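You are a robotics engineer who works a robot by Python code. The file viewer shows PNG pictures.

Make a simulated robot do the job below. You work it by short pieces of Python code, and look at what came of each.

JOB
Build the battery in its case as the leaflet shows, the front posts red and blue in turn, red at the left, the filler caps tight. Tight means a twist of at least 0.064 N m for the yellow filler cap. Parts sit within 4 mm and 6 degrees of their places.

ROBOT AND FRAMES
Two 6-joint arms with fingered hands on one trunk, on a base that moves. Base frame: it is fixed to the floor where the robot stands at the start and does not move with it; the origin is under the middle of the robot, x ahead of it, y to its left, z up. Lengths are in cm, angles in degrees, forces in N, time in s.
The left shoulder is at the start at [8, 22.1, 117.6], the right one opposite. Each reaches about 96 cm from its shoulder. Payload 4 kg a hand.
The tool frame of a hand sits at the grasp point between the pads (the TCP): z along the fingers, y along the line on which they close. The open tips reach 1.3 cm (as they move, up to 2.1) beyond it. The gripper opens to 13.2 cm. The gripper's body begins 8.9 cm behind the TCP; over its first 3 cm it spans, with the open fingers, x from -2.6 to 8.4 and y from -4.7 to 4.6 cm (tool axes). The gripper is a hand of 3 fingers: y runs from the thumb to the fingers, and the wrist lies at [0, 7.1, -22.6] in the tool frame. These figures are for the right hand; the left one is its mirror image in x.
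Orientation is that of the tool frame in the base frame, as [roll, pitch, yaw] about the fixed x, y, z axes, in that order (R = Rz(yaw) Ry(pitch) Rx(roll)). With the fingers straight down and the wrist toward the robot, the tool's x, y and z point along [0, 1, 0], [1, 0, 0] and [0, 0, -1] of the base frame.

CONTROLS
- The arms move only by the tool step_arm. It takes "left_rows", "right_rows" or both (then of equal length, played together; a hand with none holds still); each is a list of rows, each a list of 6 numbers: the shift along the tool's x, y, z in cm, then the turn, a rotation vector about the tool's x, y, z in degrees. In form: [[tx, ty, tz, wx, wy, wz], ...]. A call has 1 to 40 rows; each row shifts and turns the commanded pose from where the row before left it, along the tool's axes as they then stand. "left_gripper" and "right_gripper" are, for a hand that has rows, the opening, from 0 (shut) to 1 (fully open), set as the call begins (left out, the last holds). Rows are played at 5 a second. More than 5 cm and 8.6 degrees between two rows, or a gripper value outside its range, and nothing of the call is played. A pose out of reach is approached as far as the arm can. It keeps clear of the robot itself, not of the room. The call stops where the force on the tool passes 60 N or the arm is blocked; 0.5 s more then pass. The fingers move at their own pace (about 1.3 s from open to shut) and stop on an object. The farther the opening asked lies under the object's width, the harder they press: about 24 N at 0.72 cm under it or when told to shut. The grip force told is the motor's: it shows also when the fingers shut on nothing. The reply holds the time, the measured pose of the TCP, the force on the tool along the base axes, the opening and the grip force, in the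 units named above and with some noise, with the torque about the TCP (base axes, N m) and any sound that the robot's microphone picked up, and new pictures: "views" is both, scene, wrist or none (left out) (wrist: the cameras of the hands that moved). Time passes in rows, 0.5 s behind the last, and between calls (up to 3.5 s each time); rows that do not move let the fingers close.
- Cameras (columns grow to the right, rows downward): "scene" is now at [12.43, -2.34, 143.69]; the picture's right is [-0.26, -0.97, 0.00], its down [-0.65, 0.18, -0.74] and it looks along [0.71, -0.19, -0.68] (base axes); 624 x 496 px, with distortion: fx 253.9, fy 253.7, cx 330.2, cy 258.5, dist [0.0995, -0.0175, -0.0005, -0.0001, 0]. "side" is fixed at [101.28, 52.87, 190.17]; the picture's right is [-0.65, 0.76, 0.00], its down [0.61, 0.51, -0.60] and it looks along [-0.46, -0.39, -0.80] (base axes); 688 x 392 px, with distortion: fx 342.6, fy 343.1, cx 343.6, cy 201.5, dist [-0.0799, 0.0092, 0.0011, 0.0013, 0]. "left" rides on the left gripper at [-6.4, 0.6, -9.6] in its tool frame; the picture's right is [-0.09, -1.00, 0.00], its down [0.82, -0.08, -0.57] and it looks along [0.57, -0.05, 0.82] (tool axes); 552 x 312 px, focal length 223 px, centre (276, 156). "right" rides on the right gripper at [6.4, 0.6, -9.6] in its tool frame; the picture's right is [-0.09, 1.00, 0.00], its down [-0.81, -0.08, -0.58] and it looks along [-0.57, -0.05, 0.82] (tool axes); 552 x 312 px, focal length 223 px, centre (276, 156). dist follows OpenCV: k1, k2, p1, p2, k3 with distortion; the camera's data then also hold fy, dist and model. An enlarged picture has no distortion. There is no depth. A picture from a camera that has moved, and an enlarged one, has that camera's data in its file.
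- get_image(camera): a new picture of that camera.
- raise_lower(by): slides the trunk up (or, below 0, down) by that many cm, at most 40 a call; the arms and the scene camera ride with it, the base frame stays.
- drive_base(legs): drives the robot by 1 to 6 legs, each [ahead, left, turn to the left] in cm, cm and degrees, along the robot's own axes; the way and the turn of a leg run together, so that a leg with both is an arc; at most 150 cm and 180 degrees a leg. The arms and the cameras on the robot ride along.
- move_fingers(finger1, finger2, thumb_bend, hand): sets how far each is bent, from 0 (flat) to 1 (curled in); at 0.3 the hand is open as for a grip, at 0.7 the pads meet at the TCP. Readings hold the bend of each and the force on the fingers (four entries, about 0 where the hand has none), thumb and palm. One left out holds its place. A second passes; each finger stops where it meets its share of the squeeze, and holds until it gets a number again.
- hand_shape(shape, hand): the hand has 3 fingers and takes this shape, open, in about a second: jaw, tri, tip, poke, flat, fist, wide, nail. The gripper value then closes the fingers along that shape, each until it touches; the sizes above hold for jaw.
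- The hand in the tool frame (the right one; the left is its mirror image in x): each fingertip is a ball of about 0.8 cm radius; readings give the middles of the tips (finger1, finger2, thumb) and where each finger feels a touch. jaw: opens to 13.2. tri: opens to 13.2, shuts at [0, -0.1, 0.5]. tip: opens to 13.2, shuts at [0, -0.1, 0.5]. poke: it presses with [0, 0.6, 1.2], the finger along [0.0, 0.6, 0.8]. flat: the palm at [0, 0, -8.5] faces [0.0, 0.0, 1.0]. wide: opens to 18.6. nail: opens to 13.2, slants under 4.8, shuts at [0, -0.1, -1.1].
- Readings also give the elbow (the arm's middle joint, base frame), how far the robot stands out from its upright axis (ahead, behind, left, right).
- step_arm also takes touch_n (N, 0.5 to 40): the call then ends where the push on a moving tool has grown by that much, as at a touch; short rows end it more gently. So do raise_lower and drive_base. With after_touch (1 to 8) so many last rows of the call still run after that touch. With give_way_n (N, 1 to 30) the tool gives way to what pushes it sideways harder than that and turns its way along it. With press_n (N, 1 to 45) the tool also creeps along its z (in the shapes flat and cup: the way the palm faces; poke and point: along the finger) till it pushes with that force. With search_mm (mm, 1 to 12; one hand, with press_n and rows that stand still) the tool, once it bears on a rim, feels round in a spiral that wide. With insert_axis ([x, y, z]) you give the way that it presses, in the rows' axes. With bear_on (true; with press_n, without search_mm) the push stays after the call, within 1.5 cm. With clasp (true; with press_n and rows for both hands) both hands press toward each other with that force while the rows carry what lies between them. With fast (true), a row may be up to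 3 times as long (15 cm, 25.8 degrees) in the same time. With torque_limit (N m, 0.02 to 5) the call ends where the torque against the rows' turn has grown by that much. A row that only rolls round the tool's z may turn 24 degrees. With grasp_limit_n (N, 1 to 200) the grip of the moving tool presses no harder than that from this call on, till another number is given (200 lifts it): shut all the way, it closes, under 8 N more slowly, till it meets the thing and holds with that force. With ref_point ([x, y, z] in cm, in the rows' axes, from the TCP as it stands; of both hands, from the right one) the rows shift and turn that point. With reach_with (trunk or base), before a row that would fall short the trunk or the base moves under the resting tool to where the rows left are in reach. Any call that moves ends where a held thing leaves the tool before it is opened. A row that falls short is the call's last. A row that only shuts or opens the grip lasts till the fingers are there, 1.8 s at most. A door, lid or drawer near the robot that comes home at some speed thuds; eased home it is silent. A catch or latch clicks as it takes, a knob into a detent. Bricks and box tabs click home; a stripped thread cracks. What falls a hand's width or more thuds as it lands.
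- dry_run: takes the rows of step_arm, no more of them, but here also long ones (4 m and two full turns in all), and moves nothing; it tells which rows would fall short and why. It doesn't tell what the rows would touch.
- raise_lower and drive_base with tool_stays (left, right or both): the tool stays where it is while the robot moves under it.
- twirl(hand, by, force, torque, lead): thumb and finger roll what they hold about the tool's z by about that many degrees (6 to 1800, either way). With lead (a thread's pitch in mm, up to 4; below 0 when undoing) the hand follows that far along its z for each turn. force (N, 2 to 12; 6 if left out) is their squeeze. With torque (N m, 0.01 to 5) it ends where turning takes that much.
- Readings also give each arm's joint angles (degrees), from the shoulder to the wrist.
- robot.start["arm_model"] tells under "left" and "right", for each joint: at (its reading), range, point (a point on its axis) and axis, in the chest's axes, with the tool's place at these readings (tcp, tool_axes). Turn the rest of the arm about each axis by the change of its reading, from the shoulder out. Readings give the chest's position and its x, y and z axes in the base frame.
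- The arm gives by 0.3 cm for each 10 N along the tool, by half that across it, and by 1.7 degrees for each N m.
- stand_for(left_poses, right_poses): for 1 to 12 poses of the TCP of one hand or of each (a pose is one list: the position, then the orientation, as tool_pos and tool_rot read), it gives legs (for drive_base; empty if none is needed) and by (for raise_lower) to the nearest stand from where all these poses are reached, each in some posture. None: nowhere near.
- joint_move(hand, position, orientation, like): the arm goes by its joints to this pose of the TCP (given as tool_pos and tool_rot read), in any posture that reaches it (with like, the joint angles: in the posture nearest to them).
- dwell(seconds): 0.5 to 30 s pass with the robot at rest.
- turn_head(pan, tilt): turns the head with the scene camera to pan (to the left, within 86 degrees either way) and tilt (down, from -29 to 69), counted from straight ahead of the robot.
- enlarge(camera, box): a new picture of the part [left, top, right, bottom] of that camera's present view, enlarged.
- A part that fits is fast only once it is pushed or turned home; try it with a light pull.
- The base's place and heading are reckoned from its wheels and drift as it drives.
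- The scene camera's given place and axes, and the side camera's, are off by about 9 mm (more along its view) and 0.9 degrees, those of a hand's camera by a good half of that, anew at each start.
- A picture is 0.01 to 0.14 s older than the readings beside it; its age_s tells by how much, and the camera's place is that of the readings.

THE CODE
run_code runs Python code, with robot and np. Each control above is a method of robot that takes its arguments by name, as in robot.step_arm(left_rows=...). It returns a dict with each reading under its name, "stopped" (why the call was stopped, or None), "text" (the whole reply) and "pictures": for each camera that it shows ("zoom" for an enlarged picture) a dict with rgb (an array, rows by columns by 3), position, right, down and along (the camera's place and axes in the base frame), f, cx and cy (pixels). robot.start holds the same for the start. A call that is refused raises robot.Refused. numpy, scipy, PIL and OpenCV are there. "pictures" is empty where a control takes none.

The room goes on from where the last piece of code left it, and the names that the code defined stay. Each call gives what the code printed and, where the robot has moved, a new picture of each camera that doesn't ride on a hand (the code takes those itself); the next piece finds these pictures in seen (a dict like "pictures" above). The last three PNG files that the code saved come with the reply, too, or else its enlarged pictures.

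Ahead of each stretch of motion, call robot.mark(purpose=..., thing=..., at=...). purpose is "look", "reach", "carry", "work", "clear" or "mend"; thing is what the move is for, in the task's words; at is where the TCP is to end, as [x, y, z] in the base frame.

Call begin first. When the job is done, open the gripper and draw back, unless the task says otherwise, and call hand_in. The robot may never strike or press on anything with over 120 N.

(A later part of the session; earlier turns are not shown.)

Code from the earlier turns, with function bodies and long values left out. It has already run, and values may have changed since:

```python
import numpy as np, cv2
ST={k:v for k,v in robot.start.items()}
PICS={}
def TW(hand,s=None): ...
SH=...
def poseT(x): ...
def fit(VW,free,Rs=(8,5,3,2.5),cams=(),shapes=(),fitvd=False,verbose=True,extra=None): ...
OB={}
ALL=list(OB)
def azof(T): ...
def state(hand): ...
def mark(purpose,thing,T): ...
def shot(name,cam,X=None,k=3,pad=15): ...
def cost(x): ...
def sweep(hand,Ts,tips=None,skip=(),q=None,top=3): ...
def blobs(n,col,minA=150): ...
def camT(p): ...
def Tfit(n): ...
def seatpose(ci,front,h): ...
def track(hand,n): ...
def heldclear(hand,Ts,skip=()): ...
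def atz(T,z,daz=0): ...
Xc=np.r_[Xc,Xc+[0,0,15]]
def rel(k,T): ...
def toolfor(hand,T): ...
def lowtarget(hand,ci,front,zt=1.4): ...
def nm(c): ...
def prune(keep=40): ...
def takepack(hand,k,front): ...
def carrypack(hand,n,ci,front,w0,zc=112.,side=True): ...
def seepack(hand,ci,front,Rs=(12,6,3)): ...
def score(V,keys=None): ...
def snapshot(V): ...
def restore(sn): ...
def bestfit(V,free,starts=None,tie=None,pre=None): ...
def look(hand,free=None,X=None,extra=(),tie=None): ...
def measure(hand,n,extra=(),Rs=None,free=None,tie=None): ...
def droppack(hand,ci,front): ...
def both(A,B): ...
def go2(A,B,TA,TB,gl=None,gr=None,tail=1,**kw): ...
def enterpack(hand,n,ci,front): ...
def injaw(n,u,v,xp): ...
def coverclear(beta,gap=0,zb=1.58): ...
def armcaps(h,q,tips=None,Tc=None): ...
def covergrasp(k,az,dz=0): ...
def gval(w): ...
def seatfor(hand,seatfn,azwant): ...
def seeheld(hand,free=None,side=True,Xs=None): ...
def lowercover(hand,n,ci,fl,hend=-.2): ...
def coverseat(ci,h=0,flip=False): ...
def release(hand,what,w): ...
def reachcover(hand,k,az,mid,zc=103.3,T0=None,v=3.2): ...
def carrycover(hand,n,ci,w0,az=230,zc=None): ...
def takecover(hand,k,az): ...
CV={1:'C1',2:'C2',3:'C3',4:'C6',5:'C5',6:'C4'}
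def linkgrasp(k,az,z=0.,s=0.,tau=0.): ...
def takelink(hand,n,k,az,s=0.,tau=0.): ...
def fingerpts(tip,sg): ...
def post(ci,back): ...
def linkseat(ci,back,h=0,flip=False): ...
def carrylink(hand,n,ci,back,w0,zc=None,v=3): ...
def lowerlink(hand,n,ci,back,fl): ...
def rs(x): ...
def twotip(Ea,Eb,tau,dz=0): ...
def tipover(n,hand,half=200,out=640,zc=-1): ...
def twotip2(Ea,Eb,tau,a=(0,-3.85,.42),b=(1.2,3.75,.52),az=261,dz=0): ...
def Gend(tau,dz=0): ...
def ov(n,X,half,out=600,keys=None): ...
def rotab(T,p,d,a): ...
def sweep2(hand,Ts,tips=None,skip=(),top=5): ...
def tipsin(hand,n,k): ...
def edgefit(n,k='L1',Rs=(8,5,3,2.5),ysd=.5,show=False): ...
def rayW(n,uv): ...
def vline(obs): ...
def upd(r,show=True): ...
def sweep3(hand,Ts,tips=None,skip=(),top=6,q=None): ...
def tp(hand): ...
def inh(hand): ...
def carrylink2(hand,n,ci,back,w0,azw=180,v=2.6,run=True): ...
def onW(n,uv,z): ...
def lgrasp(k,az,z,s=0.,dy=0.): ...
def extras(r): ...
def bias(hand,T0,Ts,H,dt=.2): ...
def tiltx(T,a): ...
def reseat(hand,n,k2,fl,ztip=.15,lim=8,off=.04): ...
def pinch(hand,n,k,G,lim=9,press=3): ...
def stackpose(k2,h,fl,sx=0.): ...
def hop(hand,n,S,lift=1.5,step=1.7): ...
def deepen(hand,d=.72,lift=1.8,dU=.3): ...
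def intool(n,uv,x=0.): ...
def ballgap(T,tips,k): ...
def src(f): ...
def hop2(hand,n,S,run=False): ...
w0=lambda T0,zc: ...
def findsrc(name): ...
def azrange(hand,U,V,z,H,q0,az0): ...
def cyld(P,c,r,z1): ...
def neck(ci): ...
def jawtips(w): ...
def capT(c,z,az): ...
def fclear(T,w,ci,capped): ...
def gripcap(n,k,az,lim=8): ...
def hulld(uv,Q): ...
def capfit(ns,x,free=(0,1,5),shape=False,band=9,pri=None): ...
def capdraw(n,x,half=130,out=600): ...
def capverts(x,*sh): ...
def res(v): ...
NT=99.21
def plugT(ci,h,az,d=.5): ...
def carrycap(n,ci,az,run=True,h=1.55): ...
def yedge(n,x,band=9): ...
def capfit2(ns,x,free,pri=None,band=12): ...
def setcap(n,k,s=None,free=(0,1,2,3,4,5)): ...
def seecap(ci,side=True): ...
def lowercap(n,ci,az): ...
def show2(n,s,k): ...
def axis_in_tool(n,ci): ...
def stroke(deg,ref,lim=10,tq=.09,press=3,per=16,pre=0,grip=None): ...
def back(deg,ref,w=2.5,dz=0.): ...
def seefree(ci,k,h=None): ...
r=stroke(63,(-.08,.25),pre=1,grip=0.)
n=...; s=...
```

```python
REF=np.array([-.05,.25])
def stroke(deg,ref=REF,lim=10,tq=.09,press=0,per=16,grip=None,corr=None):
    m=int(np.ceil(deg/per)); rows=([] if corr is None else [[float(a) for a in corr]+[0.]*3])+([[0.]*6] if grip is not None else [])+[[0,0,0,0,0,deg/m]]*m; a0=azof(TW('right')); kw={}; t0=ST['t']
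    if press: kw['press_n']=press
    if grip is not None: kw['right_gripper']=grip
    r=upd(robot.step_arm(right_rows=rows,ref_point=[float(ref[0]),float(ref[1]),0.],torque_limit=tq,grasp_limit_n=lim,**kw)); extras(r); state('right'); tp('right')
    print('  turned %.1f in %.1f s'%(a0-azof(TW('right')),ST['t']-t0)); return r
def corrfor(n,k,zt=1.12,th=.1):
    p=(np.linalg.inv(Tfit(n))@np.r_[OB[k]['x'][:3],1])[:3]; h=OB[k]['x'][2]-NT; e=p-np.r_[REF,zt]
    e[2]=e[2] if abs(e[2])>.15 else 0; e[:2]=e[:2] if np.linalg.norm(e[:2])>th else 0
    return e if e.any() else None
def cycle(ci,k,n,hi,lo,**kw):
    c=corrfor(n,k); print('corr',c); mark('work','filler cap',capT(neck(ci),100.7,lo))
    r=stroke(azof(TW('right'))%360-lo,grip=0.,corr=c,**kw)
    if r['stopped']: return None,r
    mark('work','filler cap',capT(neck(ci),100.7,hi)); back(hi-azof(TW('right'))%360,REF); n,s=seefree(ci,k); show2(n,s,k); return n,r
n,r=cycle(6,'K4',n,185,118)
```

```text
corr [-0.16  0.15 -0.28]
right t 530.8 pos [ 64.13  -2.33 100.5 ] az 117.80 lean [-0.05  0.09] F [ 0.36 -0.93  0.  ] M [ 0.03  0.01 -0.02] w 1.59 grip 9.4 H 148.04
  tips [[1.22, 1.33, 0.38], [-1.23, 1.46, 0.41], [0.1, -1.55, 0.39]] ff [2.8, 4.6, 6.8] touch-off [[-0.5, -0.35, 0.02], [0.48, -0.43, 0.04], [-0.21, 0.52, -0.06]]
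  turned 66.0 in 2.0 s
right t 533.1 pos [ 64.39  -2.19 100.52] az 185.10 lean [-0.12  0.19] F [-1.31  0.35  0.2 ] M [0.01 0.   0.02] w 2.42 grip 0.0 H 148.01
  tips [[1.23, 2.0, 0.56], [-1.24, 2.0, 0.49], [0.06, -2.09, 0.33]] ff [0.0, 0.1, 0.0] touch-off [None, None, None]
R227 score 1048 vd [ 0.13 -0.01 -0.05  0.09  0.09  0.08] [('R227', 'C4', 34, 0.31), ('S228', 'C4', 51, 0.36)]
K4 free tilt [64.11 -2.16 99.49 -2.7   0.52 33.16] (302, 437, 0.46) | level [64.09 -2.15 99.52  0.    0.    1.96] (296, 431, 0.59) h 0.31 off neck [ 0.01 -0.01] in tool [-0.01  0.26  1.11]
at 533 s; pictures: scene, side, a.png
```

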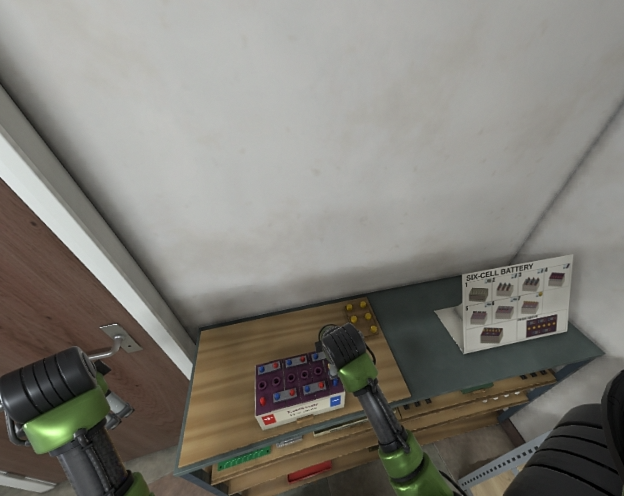

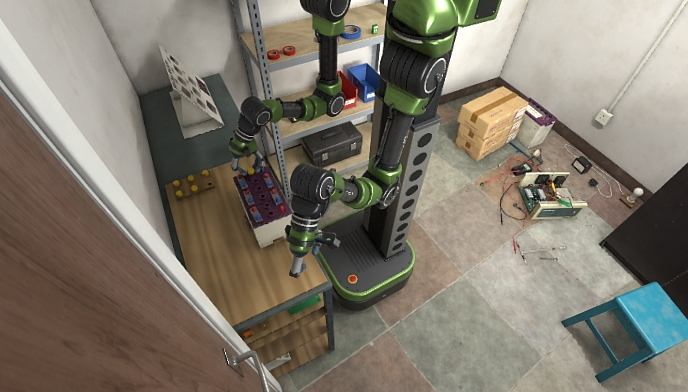

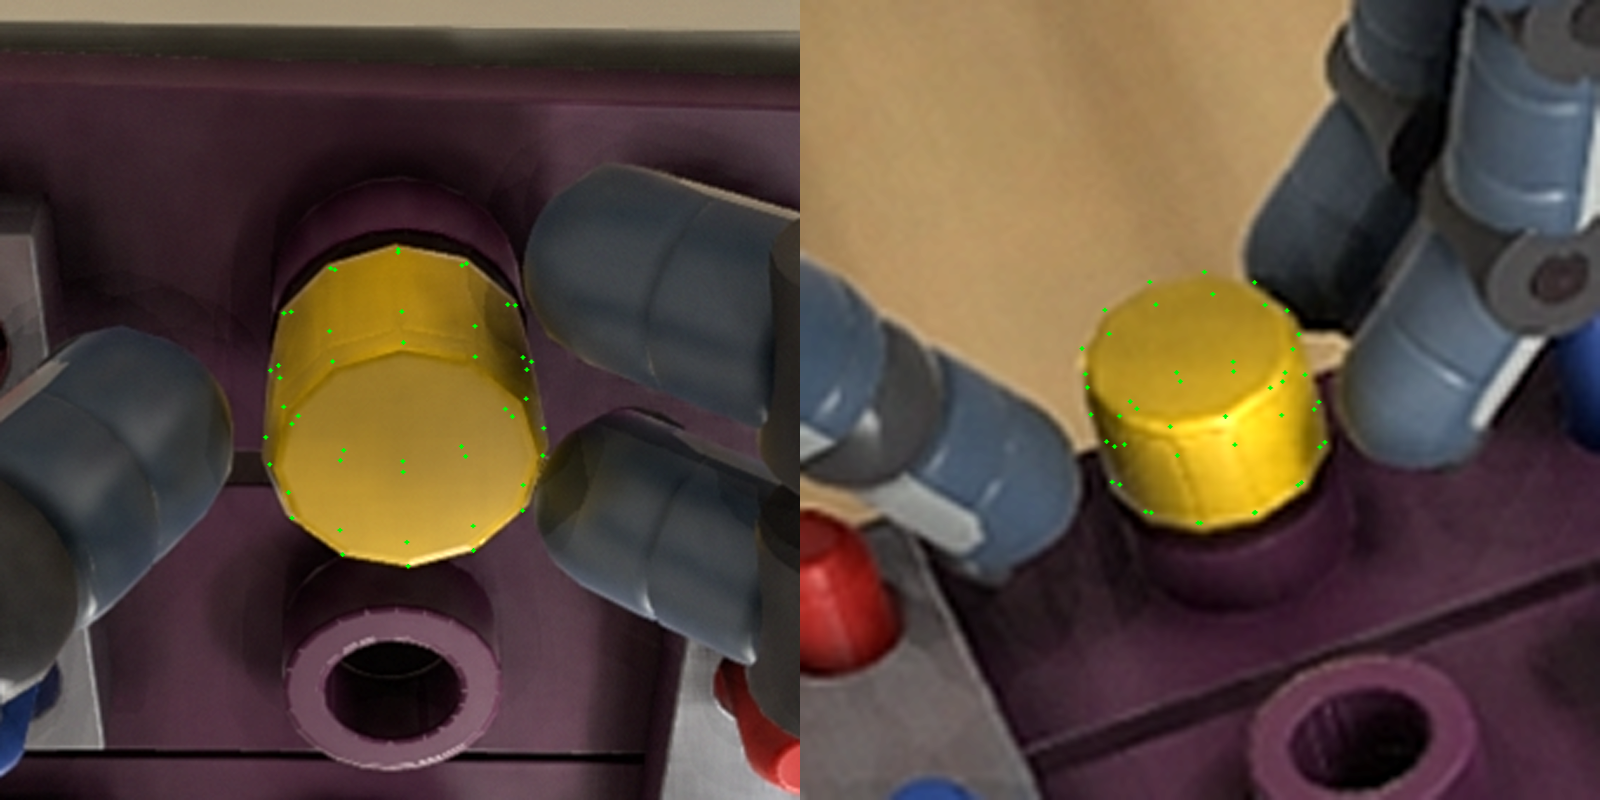

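```python
def stroke(deg,ref=REF,lim=10,tq=.09,press=0,per=17,grip=None,corr=None):
    m=int(np.ceil(deg/per)); pre=[] if grip is None else [[0.]*6] if corr is None else [[float(a) for a in corr]+[0.]*3]+[[0.]*6]*3
    rows=pre+[[0,0,0,0,0,deg/m]]*m; a0=azof(TW('right')); kw={}; t0=ST['t']
    if press: kw['press_n']=press
    if grip is not None: kw['right_gripper']=grip
    r=upd(robot.step_arm(right_rows=rows,ref_point=[float(ref[0]),float(ref[1]),0.],torque_limit=tq,grasp_limit_n=lim,**kw)); extras(r); state('right'); tp('right')
    print('  turned %.1f in %.1f s'%((a0-azof(TW('right')))%360,ST['t']-t0)); return r
for i in range(2):
    n_,r=cycle(6,'K4',n,185,118)
    if n_ is None: break
    n=n_
```

```text
corr None
right t 535.3 pos [ 64.15  -2.22 100.65] az 117.90 lean [ 0.05 -0.31] F [1.39 0.85 0.1 ] M [0.02 0.03 0.  ] w 1.42 grip 10.0 H 147.84
  tips [[1.19, 1.39, 0.52], [-1.15, 1.5, 0.49], [0.05, -1.62, 0.47]] ff [5.8, 5.9, 9.8] touch-off [[-0.51, -0.42, -0.05], [0.4, -0.36, 0.02], [-0.08, 0.6, 0.0]]
  turned 67.2 in 2.2 s
right t 537.6 pos [ 64.24  -2.19 100.63] az 184.90 lean [-0.19 -0.12] F [ 0.17 -0.15  1.1 ] M [ 0.03 -0.03  0.01] w 2.44 grip 0.0 H 148.02
  tips [[1.17, 2.02, 0.57], [-1.18, 1.92, 0.54], [0.04, -2.07, 0.41]] ff [0.0, 0.1, 0.1] touch-off [None, None, None]
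R229 score 1029 vd [-0.09 -0.04 -0.02  0.1  -0.01  0.06] [('R229', 'C4', 35, 0.39), ('S230', 'C4', 52, 0.45)]
K4 free tilt [64.02 -2.19 99.46 -3.6   0.92 25.55] (311, 433, 0.5) | level [64.01 -2.15 99.46  0.    0.   25.15] (288, 429, 0.52) h 0.25 off neck [0. 0.] in tool [-0.05  0.2   1.2 ]
corr None
right t 539.4 pos [ 64.15  -2.34 100.66] az 118.20 lean [0.09 0.05] F [0.71 0.38 0.3 ] M [ 0.03 -0.02 -0.01] w 1.46 grip 7.4 H 148.05
  tips [[1.06, 1.29, 0.49], [-1.19, 1.53, 0.56], [0.05, -1.75, 0.39]] ff [3.2, 3.9, 6.0] touch-off [[-0.34, -0.37, 0.0], [0.41, -0.43, -0.04], [-0.2, 0.77, -0.04]]
  turned 66.7 in 1.8 s
right t 541.7 pos [ 64.43  -2.   100.72] az 184.90 lean [-0. -0.] F [-0.9  -0.45 -0.2 ] M [ 0.   -0.01  0.  ] w 2.43 grip 0.0 H 147.92
  tips [[1.15, 1.99, 0.44], [-1.15, 1.97, 0.6], [-0.01, -2.22, 0.39]] ff [0.0, 0.0, 0.0] touch-off [None, None, None]
R231 score 1021 vd [-0.01  0.07  0.01  0.05  0.    0.01] [('R231', 'C4', 34, 0.46), ('S232', 'C4', 49, 0.49)]
K4 free tilt [64.03 -2.23 99.44 -3.95  0.9  25.33] (289, 397, 0.63) | level [64.02 -2.23 99.51  0.    0.   24.8 ] (266, 395, 0.61) h 0.30 off neck [ 0.01 -0.04] in tool [0.13 0.31 1.26]
at 542 s; pictures: scene, side, a.png
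```

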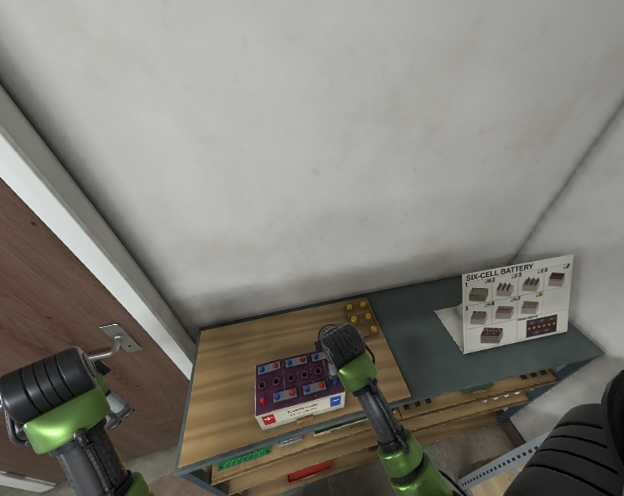

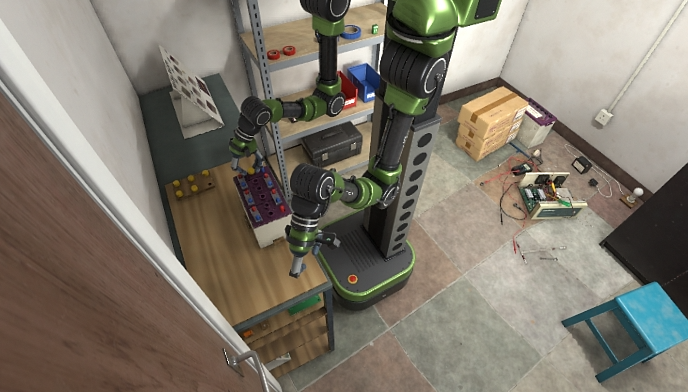

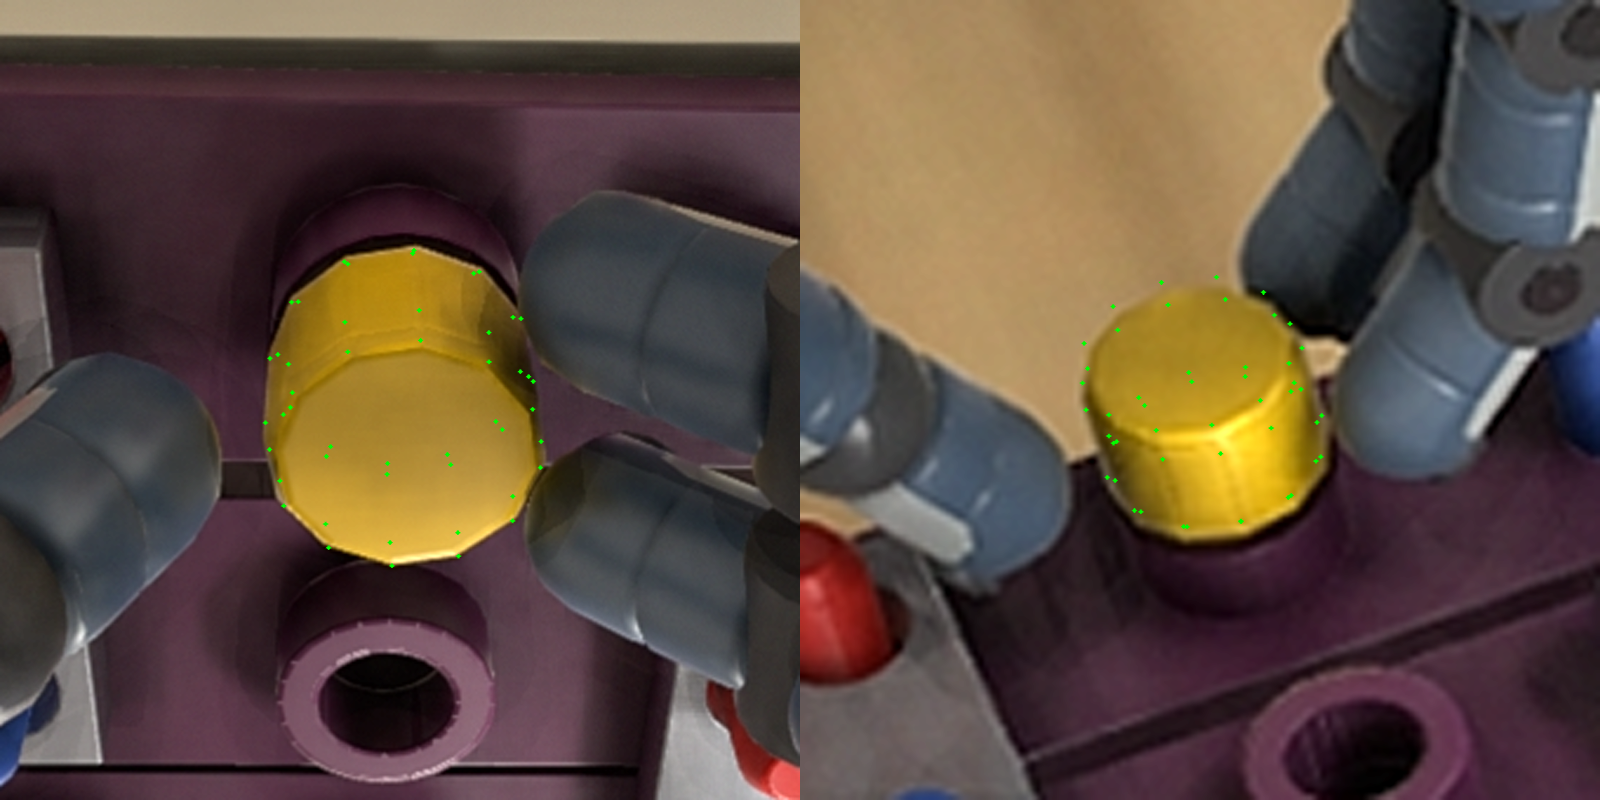

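```python
def sideh(s,ci,h0=.2):
    x0=OB[CV[ci]]['x'].copy(); fit({s:[CV[ci]]},{CV[ci]:[0,1,5]},Rs=(3,2.5),verbose=False); c=neck(ci); OB[CV[ci]]['x']=x0
    y,_,q=capfit2([s],np.r_[c,NT+h0,0,0,0],(2,5),band=6); return round(y[2]-NT,2),round(y[5],0),q
print([(m,sideh(m,6)) for m in PICS if m.startswith('S')][-6:])
def seefree(ci,k,h=None):
    n=nm('R'); shot(n,'right'); s=nm('S'); shot(s,'side',Xc,6,4); rest=[a for a in ALL if a!=k]; bestfit({n:rest,s:rest},{CV[ci]:[0,1,5]})
    hh=sideh(s,ci,OB[k]['x'][2]-NT if h is None else h); y0,_,q0=capfit2([n],np.r_[neck(ci),NT+hh[0],0,0,0],(0,1,5)); OB[k]['x']=y0
    print(k,'h',hh,'yaw %.1f'%y0[5],q0,'off neck',(y0[:2]-neck(ci)).round(2),'in tool',(np.linalg.inv(Tfit(n))@np.r_[y0[:3],1])[:3].round(2)); prune(); return n,s
n,s=seefree(6,'K4',.2); show2(n,s,'K4')
```

```text
numpy/_core/fromnumeric.py:3860: RuntimeWarning: Mean of empty slice.
  return _methods._mean(a, axis=axis, dtype=dtype,
numpy/_core/_methods.py:144: RuntimeWarning: invalid value encountered in scalar divide
  ret = ret.dtype.type(ret / rcount)
Traceback (most recent call last):
  File "code239", line 4, in <module>
    print([(m,sideh(m,6)) for m in PICS if m.startswith('S')][-6:])
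              ~~~~~^^^^^
  File "code239", line 2, in sideh
    x0=OB[CV[ci]]['x'].copy(); fit({s:[CV[ci]]},{CV[ci]:[0,1,5]},Rs=(3,2.5),verbose=False); c=neck(ci); OB[CV[ci]]['x']=x0
                               ~~~^^^^^^^^^^^^^^^^^^^^^^^^^^^^^^^^^^^^^^^^^^^^^^^^^^^^^^^^
KeyError: 'st'
at 542 s; pictures: none, as the robot has not moved
```

```python
print(OB['C4']['x']); OB['C4']['x']=np.array([64.01,-2.19,97.45,0,0,-1.06])
print([(m,sideh(m,6)) for m in ('S224','S226','S228','S230','S232') if m in PICS])
def seefree(ci,k,h=None):
    n=nm('R'); shot(n,'right'); s=nm('S'); shot(s,'side',Xc,6,4); rest=[a for a in ALL if a!=k]; bestfit({n:rest,s:rest},{CV[ci]:[0,1,5]})
    hh=sideh(s,ci,OB[k]['x'][2]-NT if h is None else h); y0,_,q0=capfit2([n],np.r_[neck(ci),NT+hh[0],0,0,0],(0,1,5)); OB[k]['x']=y0
    print(k,'h',hh,'yaw %.1f'%y0[5],q0,'off neck',(y0[:2]-neck(ci)).round(2),'in tool',(np.linalg.inv(Tfit(n))@np.r_[y0[:3],1])[:3].round(2),'cover',OB[CV[ci]]['x'][[0,1,5]].round(2)); prune(); return n,s
n,s=seefree(6,'K4',.2); show2(n,s,'K4')
```

```text
[64.01 -2.19 97.45  0.    0.   -1.53]
[('S224', (np.float64(0.34), np.float64(9.0), (88, 93, 0.37))), ('S226', (np.float64(0.27), np.float64(9.0), (83, 90, 0.27))), ('S228', (np.float64(0.24), np.float64(7.0), (91, 102, 0.32))), ('S230', (np.float64(0.2), np.float64(9.0), (83, 99, 0.34))), ('S232', (np.float64(0.17), np.float64(9.0), (82, 95, 0.4)))]
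R233 score 1015 vd [-0.01  0.07  0.01  0.05  0.    0.  ] [('R233', 'C4', 32, 0.31), ('S234', 'C4', 48, 0.58)]
K4 h (np.float64(0.18), np.float64(9.0), (84, 95, 0.38)) yaw 24.3 (162, 298, 0.84) off neck [0.01 0.02] in tool [0.07 0.3  1.38] cover [64.01 -2.19 -1.53]
at 542 s; pictures: a.png
```

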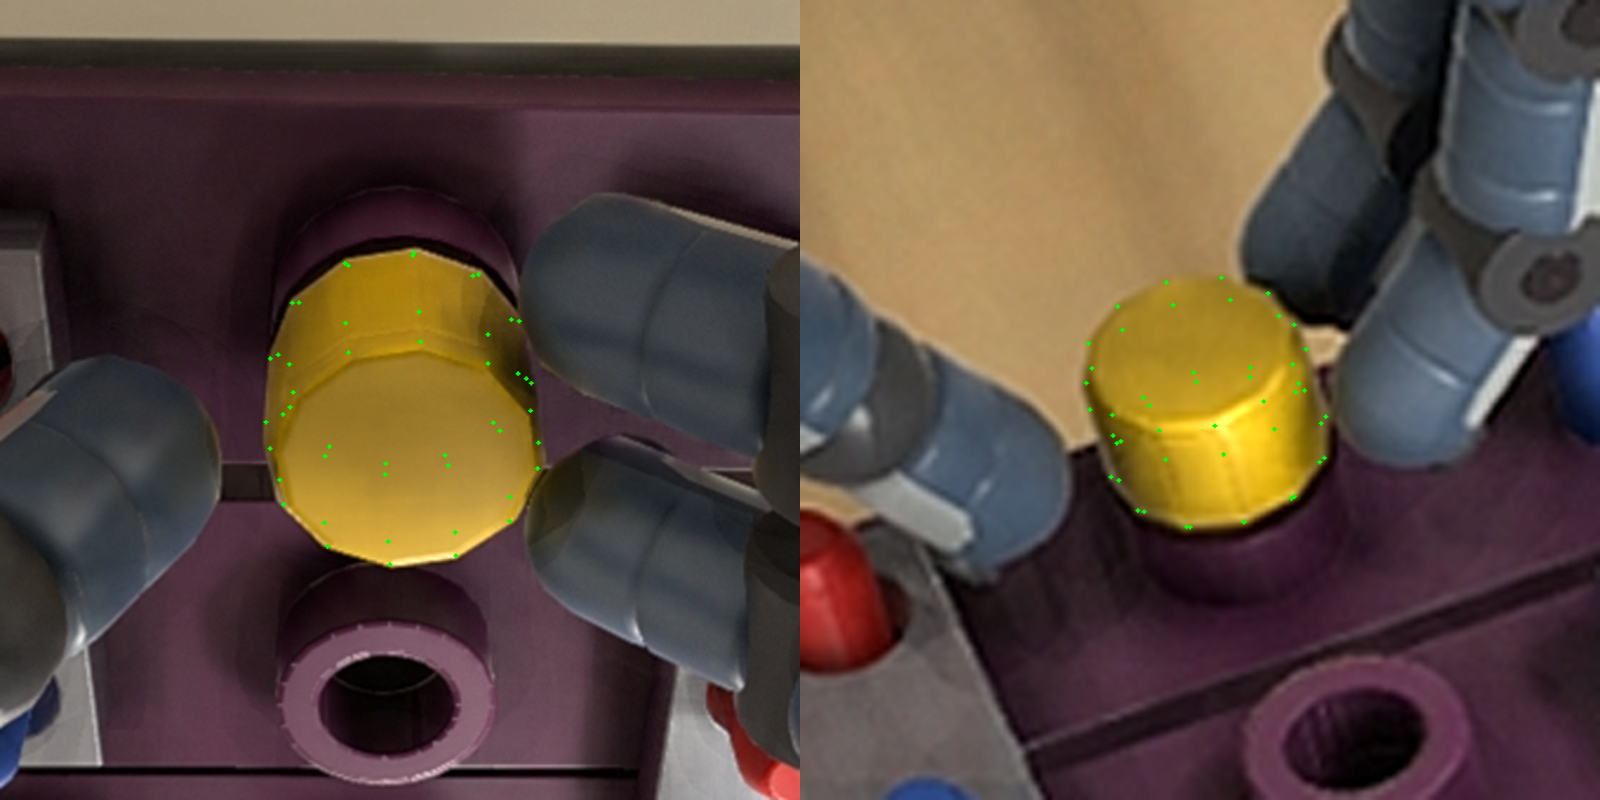

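```python
def corrfor(n,k,zt=1.3,th=.17):
    p=(np.linalg.inv(Tfit(n))@np.r_[OB[k]['x'][:3],1])[:3]; e=p-np.r_[REF,zt]
    e[2]=e[2] if abs(e[2])>.17 else 0; e[:2]=e[:2] if np.linalg.norm(e[:2])>th else 0
    return e if e.any() else None
for i in range(2):
    n_,r=cycle(6,'K4',n,185,118,lim=12)
    if n_ is None: break
    n=n_
```

```text
corr None
right t 543.9 pos [ 64.23  -2.32 100.75] az 117.90 lean [ 0.14 -0.04] F [1.56 1.24 0.7 ] M [ 0.01  0.01 -0.02] w 1.61 grip 11.6 H 147.90
  tips [[1.19, 1.46, 0.53], [-1.24, 1.28, 0.51], [0.03, -1.58, 0.33]] ff [6.1, 5.6, 11.0] touch-off [[-0.29, -0.41, -0.08], [0.56, -0.25, 0.0], [-0.03, 0.58, -0.02]]
  turned 67.0 in 2.2 s
right t 546.2 pos [ 64.31  -2.11 100.75] az 185.30 lean [-0.01  0.1 ] F [0.15 0.17 0.6 ] M [-0.01  0.02  0.01] w 2.4 grip 0.2 H 147.85
  tips [[1.19, 2.02, 0.55], [-1.22, 2.0, 0.52], [-0.05, -2.17, 0.37]] ff [0.0, 0.0, 0.0] touch-off [None, None, None]
R235 score 1020 vd [0.07 0.12 0.05 0.09 0.05 0.12] [('R235', 'C4', 33, 0.35), ('S236', 'C4', 47, 0.42)]
K4 h (np.float64(0.12), np.float64(9.0), (85, 99, 0.41)) yaw 19.1 (148, 306, 1.14) off neck [0.02 0.03] in tool [0.1  0.31 1.32] cover [63.97 -2.28 -0.8 ]
corr None
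right t 548.0 pos [ 64.19  -2.39 100.53] az 117.60 lean [0.09 0.05] F [ 3.93 -0.2   0.3 ] M [ 0.02  0.01 -0.02] w 1.4 grip 11.7 H 147.96
  tips [[1.22, 1.51, 0.44], [-1.19, 1.39, 0.51], [0.01, -1.54, 0.41]] ff [4.7, 5.6, 11.6] touch-off [[-0.48, -0.49, 0.14], [0.38, -0.54, 0.02], [-0.03, 0.59, -0.04]]
  turned 67.7 in 1.8 s
right t 550.3 pos [ 64.13  -2.18 100.82] az 185.20 lean [0.1  0.01] F [ 0.13 -0.06  0.  ] M [-0.04 -0.01  0.03] w 2.37 grip 0.1 H 147.89
  tips [[1.19, 2.06, 0.53], [-1.18, 2.01, 0.5], [0.02, -2.21, 0.39]] ff [0.1, 0.1, 0.0] touch-off [None, None, None]
R237 score 1030 vd [-0.03 -0.06 -0.13 -0.02  0.    0.06] [('R237', 'C4', 35, 0.38), ('S238', 'C4', 48, 0.63)]
K4 h (np.float64(0.05), np.float64(7.0), (95, 105, 0.41)) yaw 14.7 (158, 324, 1.07) off neck [0.   0.05] in tool [0.06 0.25 1.42] cover [63.97 -2.26 -0.85]
at 550 s; pictures: scene, side, a.png
```

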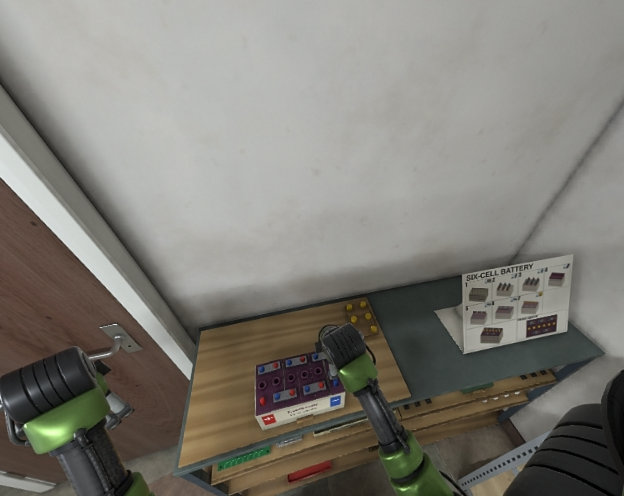

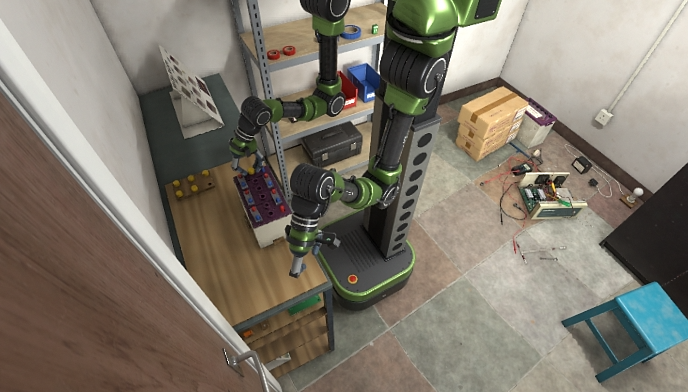

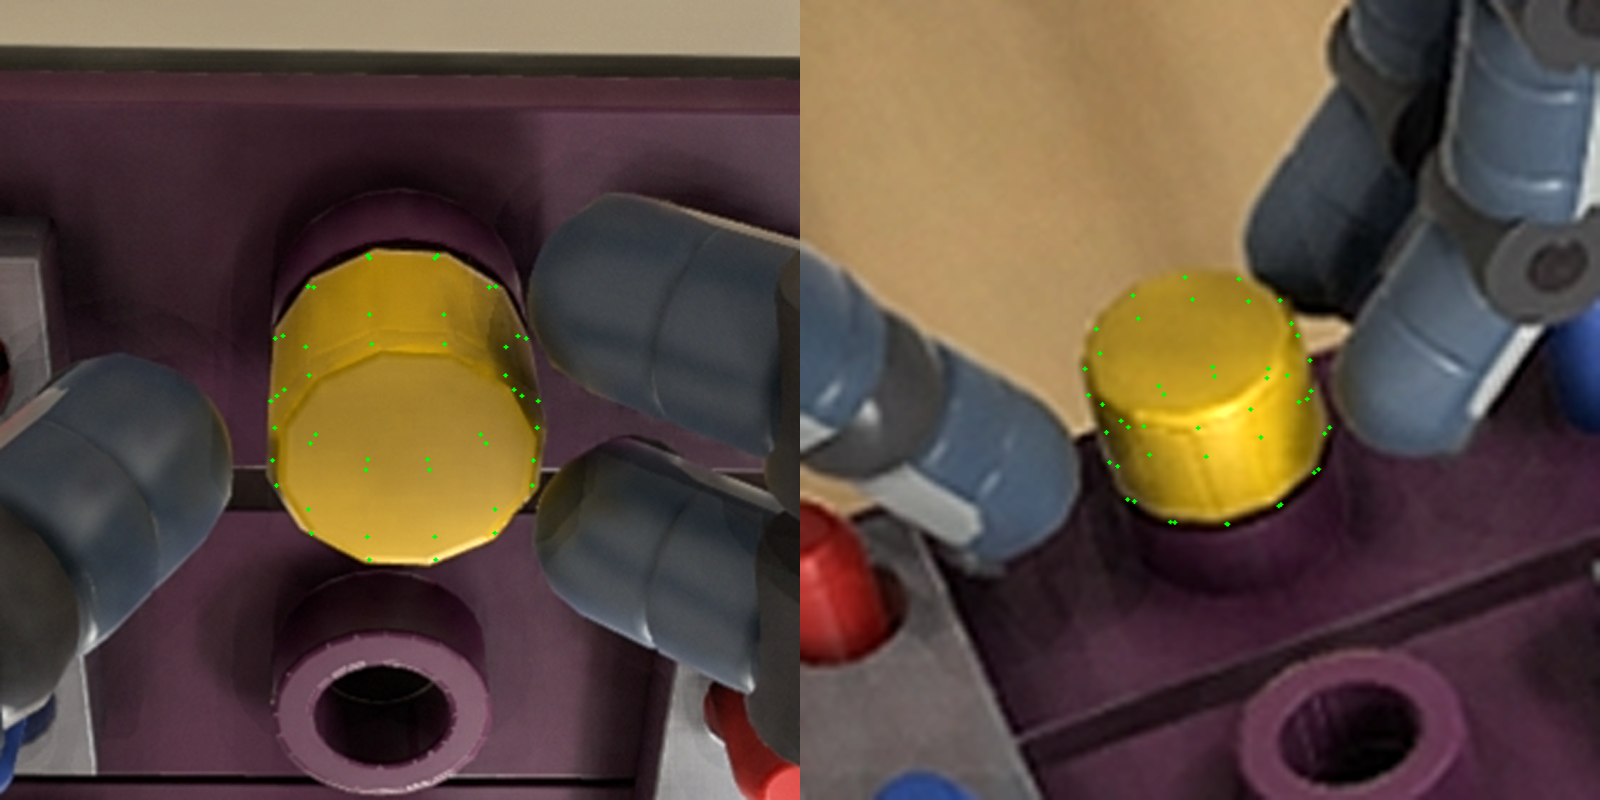

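```python
def nominal(ci):
    T=poseT(OB['case']['x']); return (T@np.r_[0,(3.5-ci)*SH['case']['pit'],0,1])[:2]
print([ (ci,nominal(ci).round(2),(neck(ci)-nominal(ci)).round(2)) for ci in range(1,7)],SH['case'])
def corrfor(n,k,ci,zt=1.3,th=.15,pull=.6):
    c=neck(ci); c=c+pull*(nominal(ci)-c); p=(np.linalg.inv(Tfit(n))@np.r_[c,OB[k]['x'][2],1])[:3]; e=p-np.r_[REF,zt]
    e[2]=e[2] if abs(e[2])>.17 else 0; e[:2]=e[:2] if np.linalg.norm(e[:2])>th else 0
    return e if e.any() else None
def cycle(ci,k,n,hi,lo,**kw):
    c=corrfor(n,k,ci); print('corr',c); mark('work','filler cap',capT(neck(ci),100.7,lo))
    r=stroke(azof(TW('right'))%360-lo,grip=0.,corr=c,**kw)
    if r['stopped']: return None,r
    mark('work','filler cap',capT(neck(ci),100.7,hi)); back(hi-azof(TW('right'))%360,REF); n,s=seefree(ci,k); show2(n,s,k); return n,r
n_,r=cycle(6,'K4',n,185,118,lim=12,per=11.5)
if n_: n=n_
else: print(r['text']); n,s=seefree(6,'K4'); show2(n,s,'K4')
```

```text
[(1, array([64.54, 17.92]), array([-0.19,  0.06])), (2, array([64.47, 13.92]), array([-0.09,  0.21])), (3, array([64.4 ,  9.91]), array([-0.17,  0.03])), (4, array([64.33,  5.91]), array([-0.21,  0.15])), (5, array([64.26,  1.91]), array([-0.16,  0.19])), (6, array([64.19, -2.1 ]), array([-0.22, -0.16]))] {'L': np.float64(13.390989820439463), 'W': np.float64(24.606864194691994), 'H': np.float64(12.125343822878975), 'tw': np.float64(0.48243890181706034), 'td': np.float64(0.4052206353466132), 'pit': np.float64(4.004657946457298)}
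corr [ 0.08 -0.13  0.  ]
right t 552.8 pos [ 64.24  -2.28 100.51] az 117.90 lean [ 0.01 -0.22] F [-1.54  0.37 -1.3 ] M [-0.01 -0.    0.03] w 1.56 grip 11.8 H 147.90
  tips [[1.22, 1.43, 0.49], [-1.21, 1.5, 0.49], [-0.04, -1.53, 0.28]] ff [6.7, 6.1, 10.6] touch-off [[-0.48, -0.25, 0.05], [0.53, -0.36, -0.07], [0.0, 0.72, -0.05]]
  turned 67.3 in 2.5 s
right t 555.0 pos [ 64.38  -2.22 100.71] az 185.20 lean [-0.02  0.2 ] F [-0.96 -0.58  0.1 ] M [ 0.01 -0.03  0.  ] w 2.52 grip 0.1 H 147.86
  tips [[1.19, 1.99, 0.49], [-1.2, 2.03, 0.47], [0.02, -2.23, 0.34]] ff [0.0, 0.0, 0.0] touch-off [None, None, None]
R239 score 1034 vd [ 0.04  0.03 -0.08  0.03  0.05  0.02] [('R239', 'C4', 35, 0.32), ('S240', 'C4', 53, 0.49)]
K4 h (np.float64(0.02), np.float64(9.0), (86, 94, 0.28)) yaw 4.5 (135, 295, 1.53) off neck [0.02 0.04] in tool [-0.11  0.37  1.42] cover [63.98 -2.16 -2.24]
at 555 s; pictures: scene, side, a.png
```

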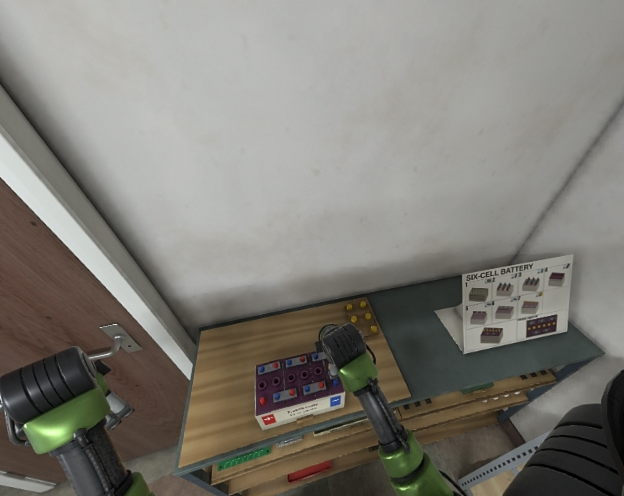

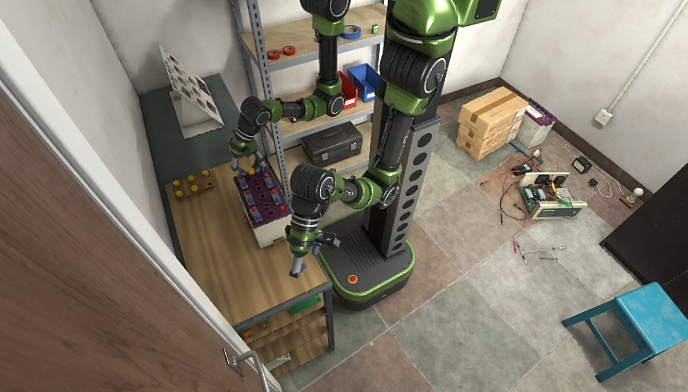

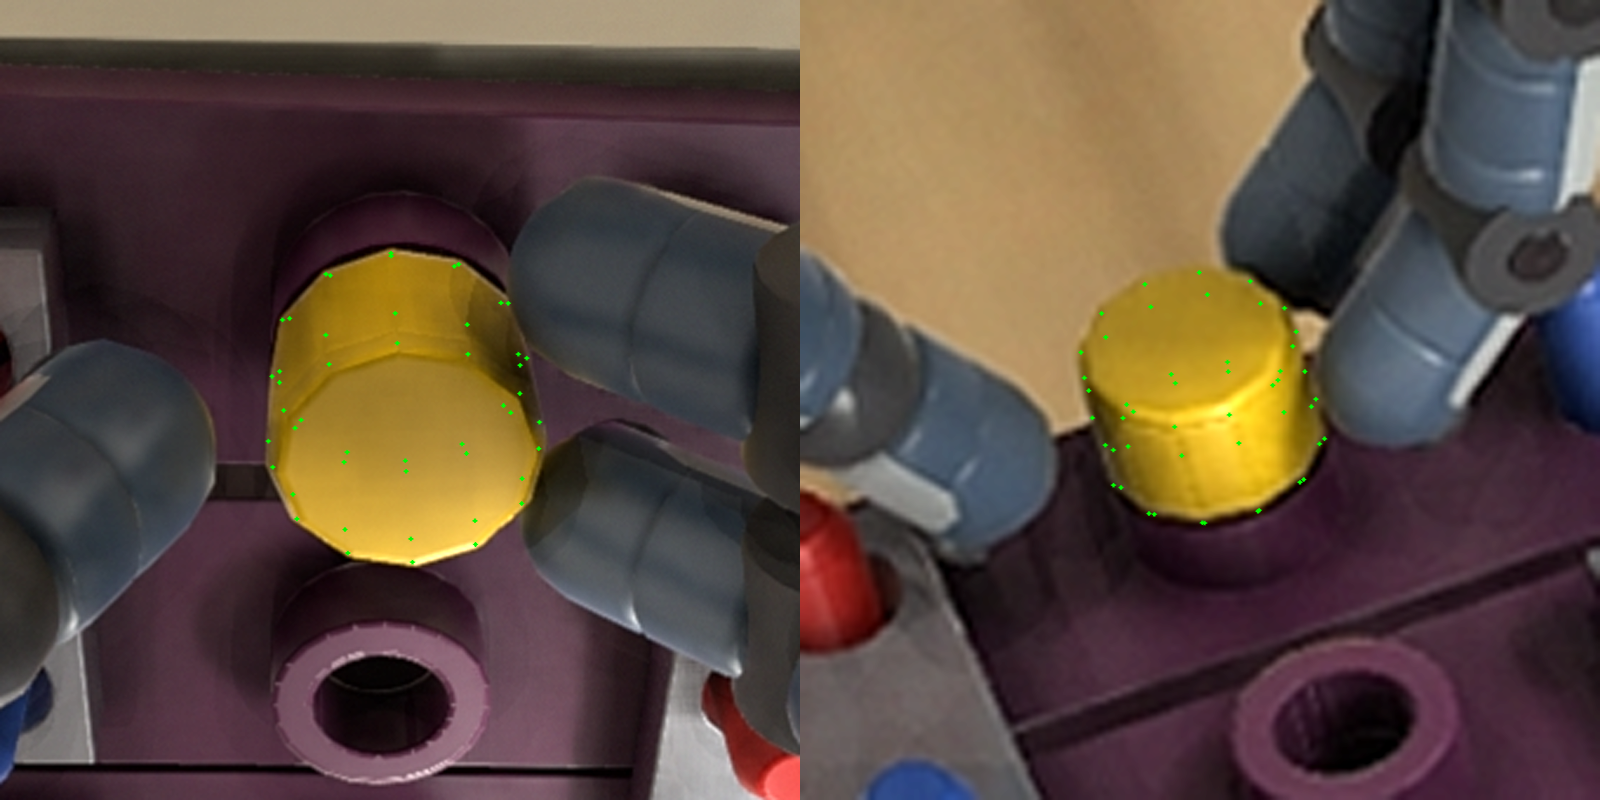

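```python
n_,r=cycle(6,'K4',n,185,118,lim=12,per=11.5)
if n_: n=n_
else: print(r['text']); n,s=seefree(6,'K4'); show2(n,s,'K4')
```

```text
corr None
right t 557.6 pos [ 64.13  -2.26 100.64] az 117.90 lean [ 0.14 -0.27] F [ 0.13 -0.06  0.6 ] M [ 0.02 -0.    0.01] w 1.55 grip 11.5 H 148.06
  tips [[1.19, 1.33, 0.46], [-1.17, 1.59, 0.48], [0.02, -1.59, 0.31]] ff [6.0, 4.9, 10.0] touch-off [[-0.37, -0.4, 0.02], [0.32, -0.64, 0.05], [0.01, 0.58, -0.02]]
  turned 67.3 in 2.6 s
right t 559.9 pos [ 64.65  -2.14 100.75] az 185.20 lean [ 0.01 -0.1 ] F [ 0.29 -0.21  0.3 ] M [0.01 0.   0.04] w 2.59 grip 0.0 H 147.91
  tips [[1.21, 1.93, 0.47], [-1.17, 2.02, 0.53], [-0.06, -2.21, 0.42]] ff [0.0, 0.0, 0.0] touch-off [None, None, None]
R241 score 1023 vd [ 0.05 -0.03 -0.04  0.14  0.07 -0.03] [('R241', 'C4', 32, 0.24), ('S242', 'C4', 38, 0.66)]
K4 h (np.float64(-0.02), np.float64(9.0), (80, 91, 0.39)) yaw 27.1 (123, 288, 1.31) off neck [0.03 0.06] in tool [-0.    0.37  1.42] cover [64.11 -2.24 -1.37]
at 560 s; pictures: scene, side, a.png
```

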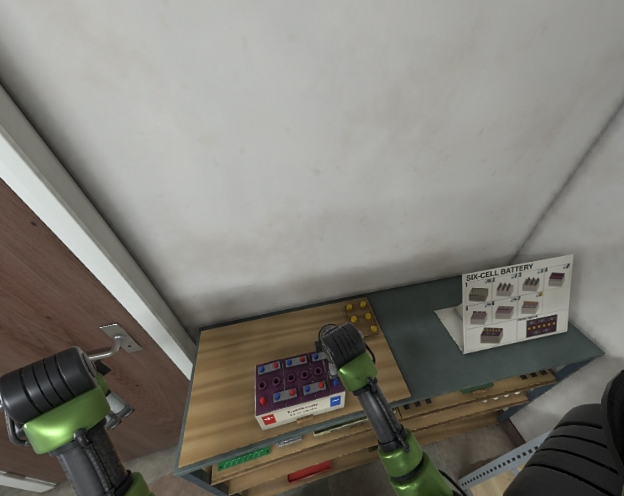

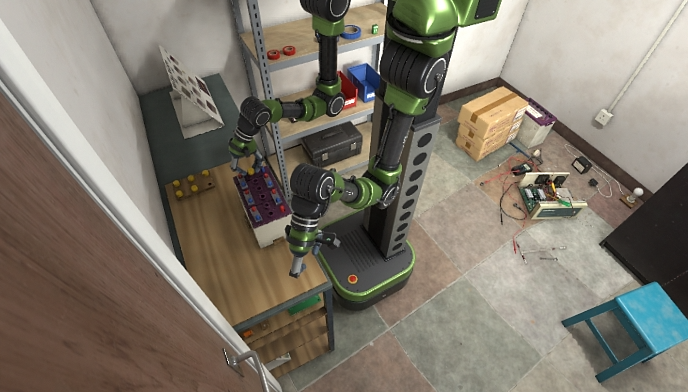

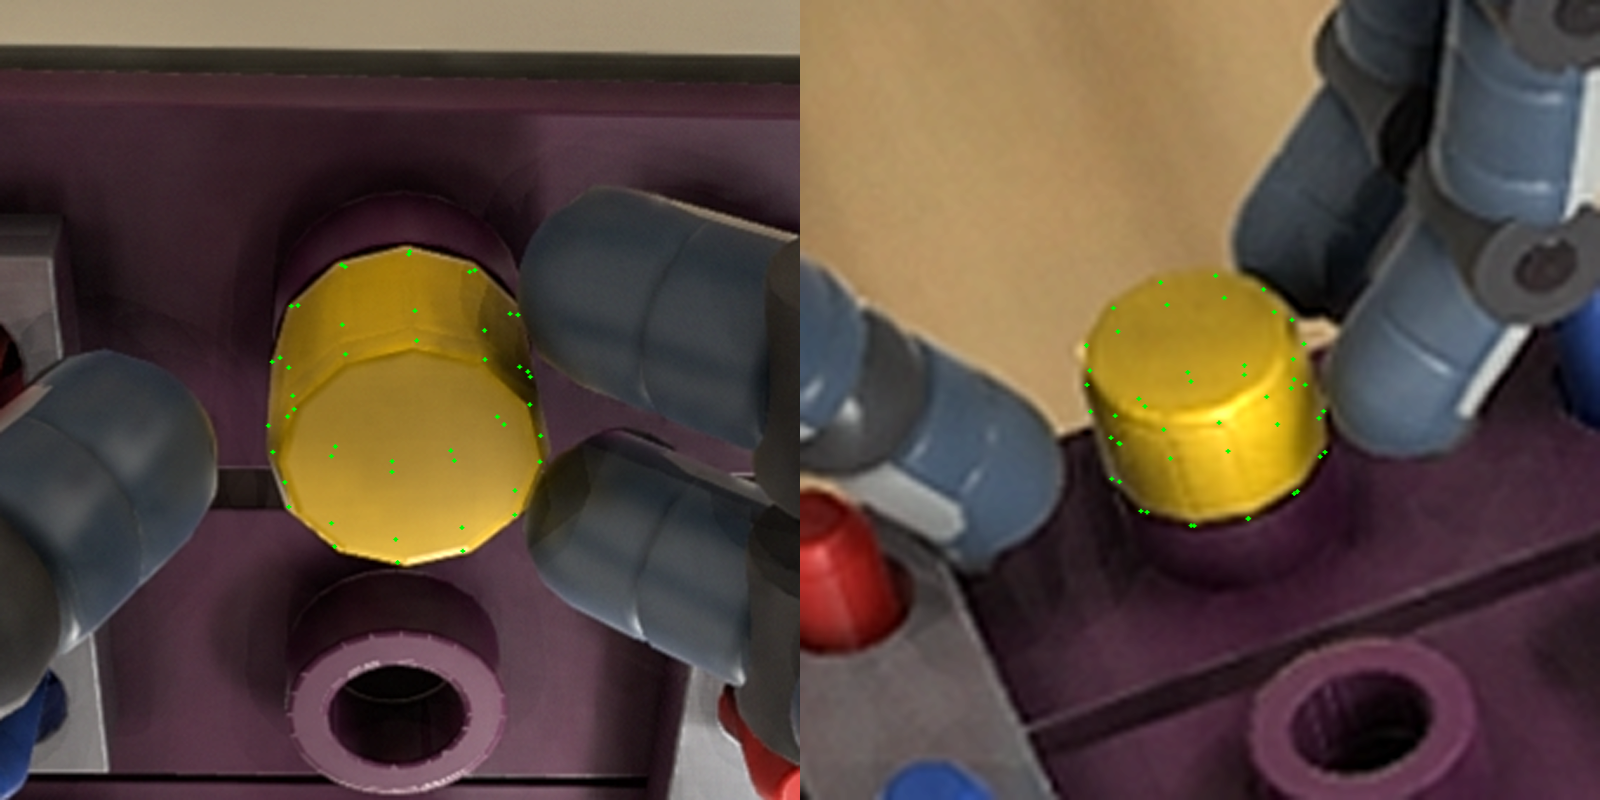

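```python
n_,r=cycle(6,'K4',n,185,118,lim=12,per=11.5)
if n_: n=n_
else: print(r['text']); n,s=seefree(6,'K4'); show2(n,s,'K4')
```

```text
corr None
right t 562.5 pos [ 64.25  -2.3  100.57] az 117.80 lean [ 0. -0.] F [-0.51  0.77  0.3 ] M [ 0.05  0.04 -0.01] w 1.55 grip 12.1 H 147.94
  tips [[1.23, 1.38, 0.55], [-1.13, 1.43, 0.5], [0.0, -1.6, 0.3]] ff [6.1, 5.8, 9.7] touch-off [[-0.55, -0.42, 0.01], [0.24, -0.52, 0.05], [-0.07, 0.67, -0.02]]
  turned 67.4 in 2.6 s
right t 564.7 pos [ 64.47  -2.18 100.58] az 185.10 lean [0.1  0.01] F [ 0.67 -0.07 -0.2 ] M [0.   0.05 0.01] w 2.36 grip 0.1 H 147.90
  tips [[1.17, 1.96, 0.65], [-1.2, 1.96, 0.58], [0.04, -2.18, 0.54]] ff [0.0, 0.0, 0.0] touch-off [None, None, None]
R243 score 1019 vd [0.08 0.1  0.08 0.08 0.05 0.03] [('R243', 'C4', 32, 0.36), ('S244', 'C4', 42, 0.61)]
K4 h (np.float64(-0.07), np.float64(9.0), (91, 96, 0.41)) yaw 24.0 (140, 289, 1.14) off neck [0.04 0.05] in tool [0.04 0.36 1.53] cover [64.08 -2.28 -0.86]
at 565 s; pictures: scene, side, a.png
```

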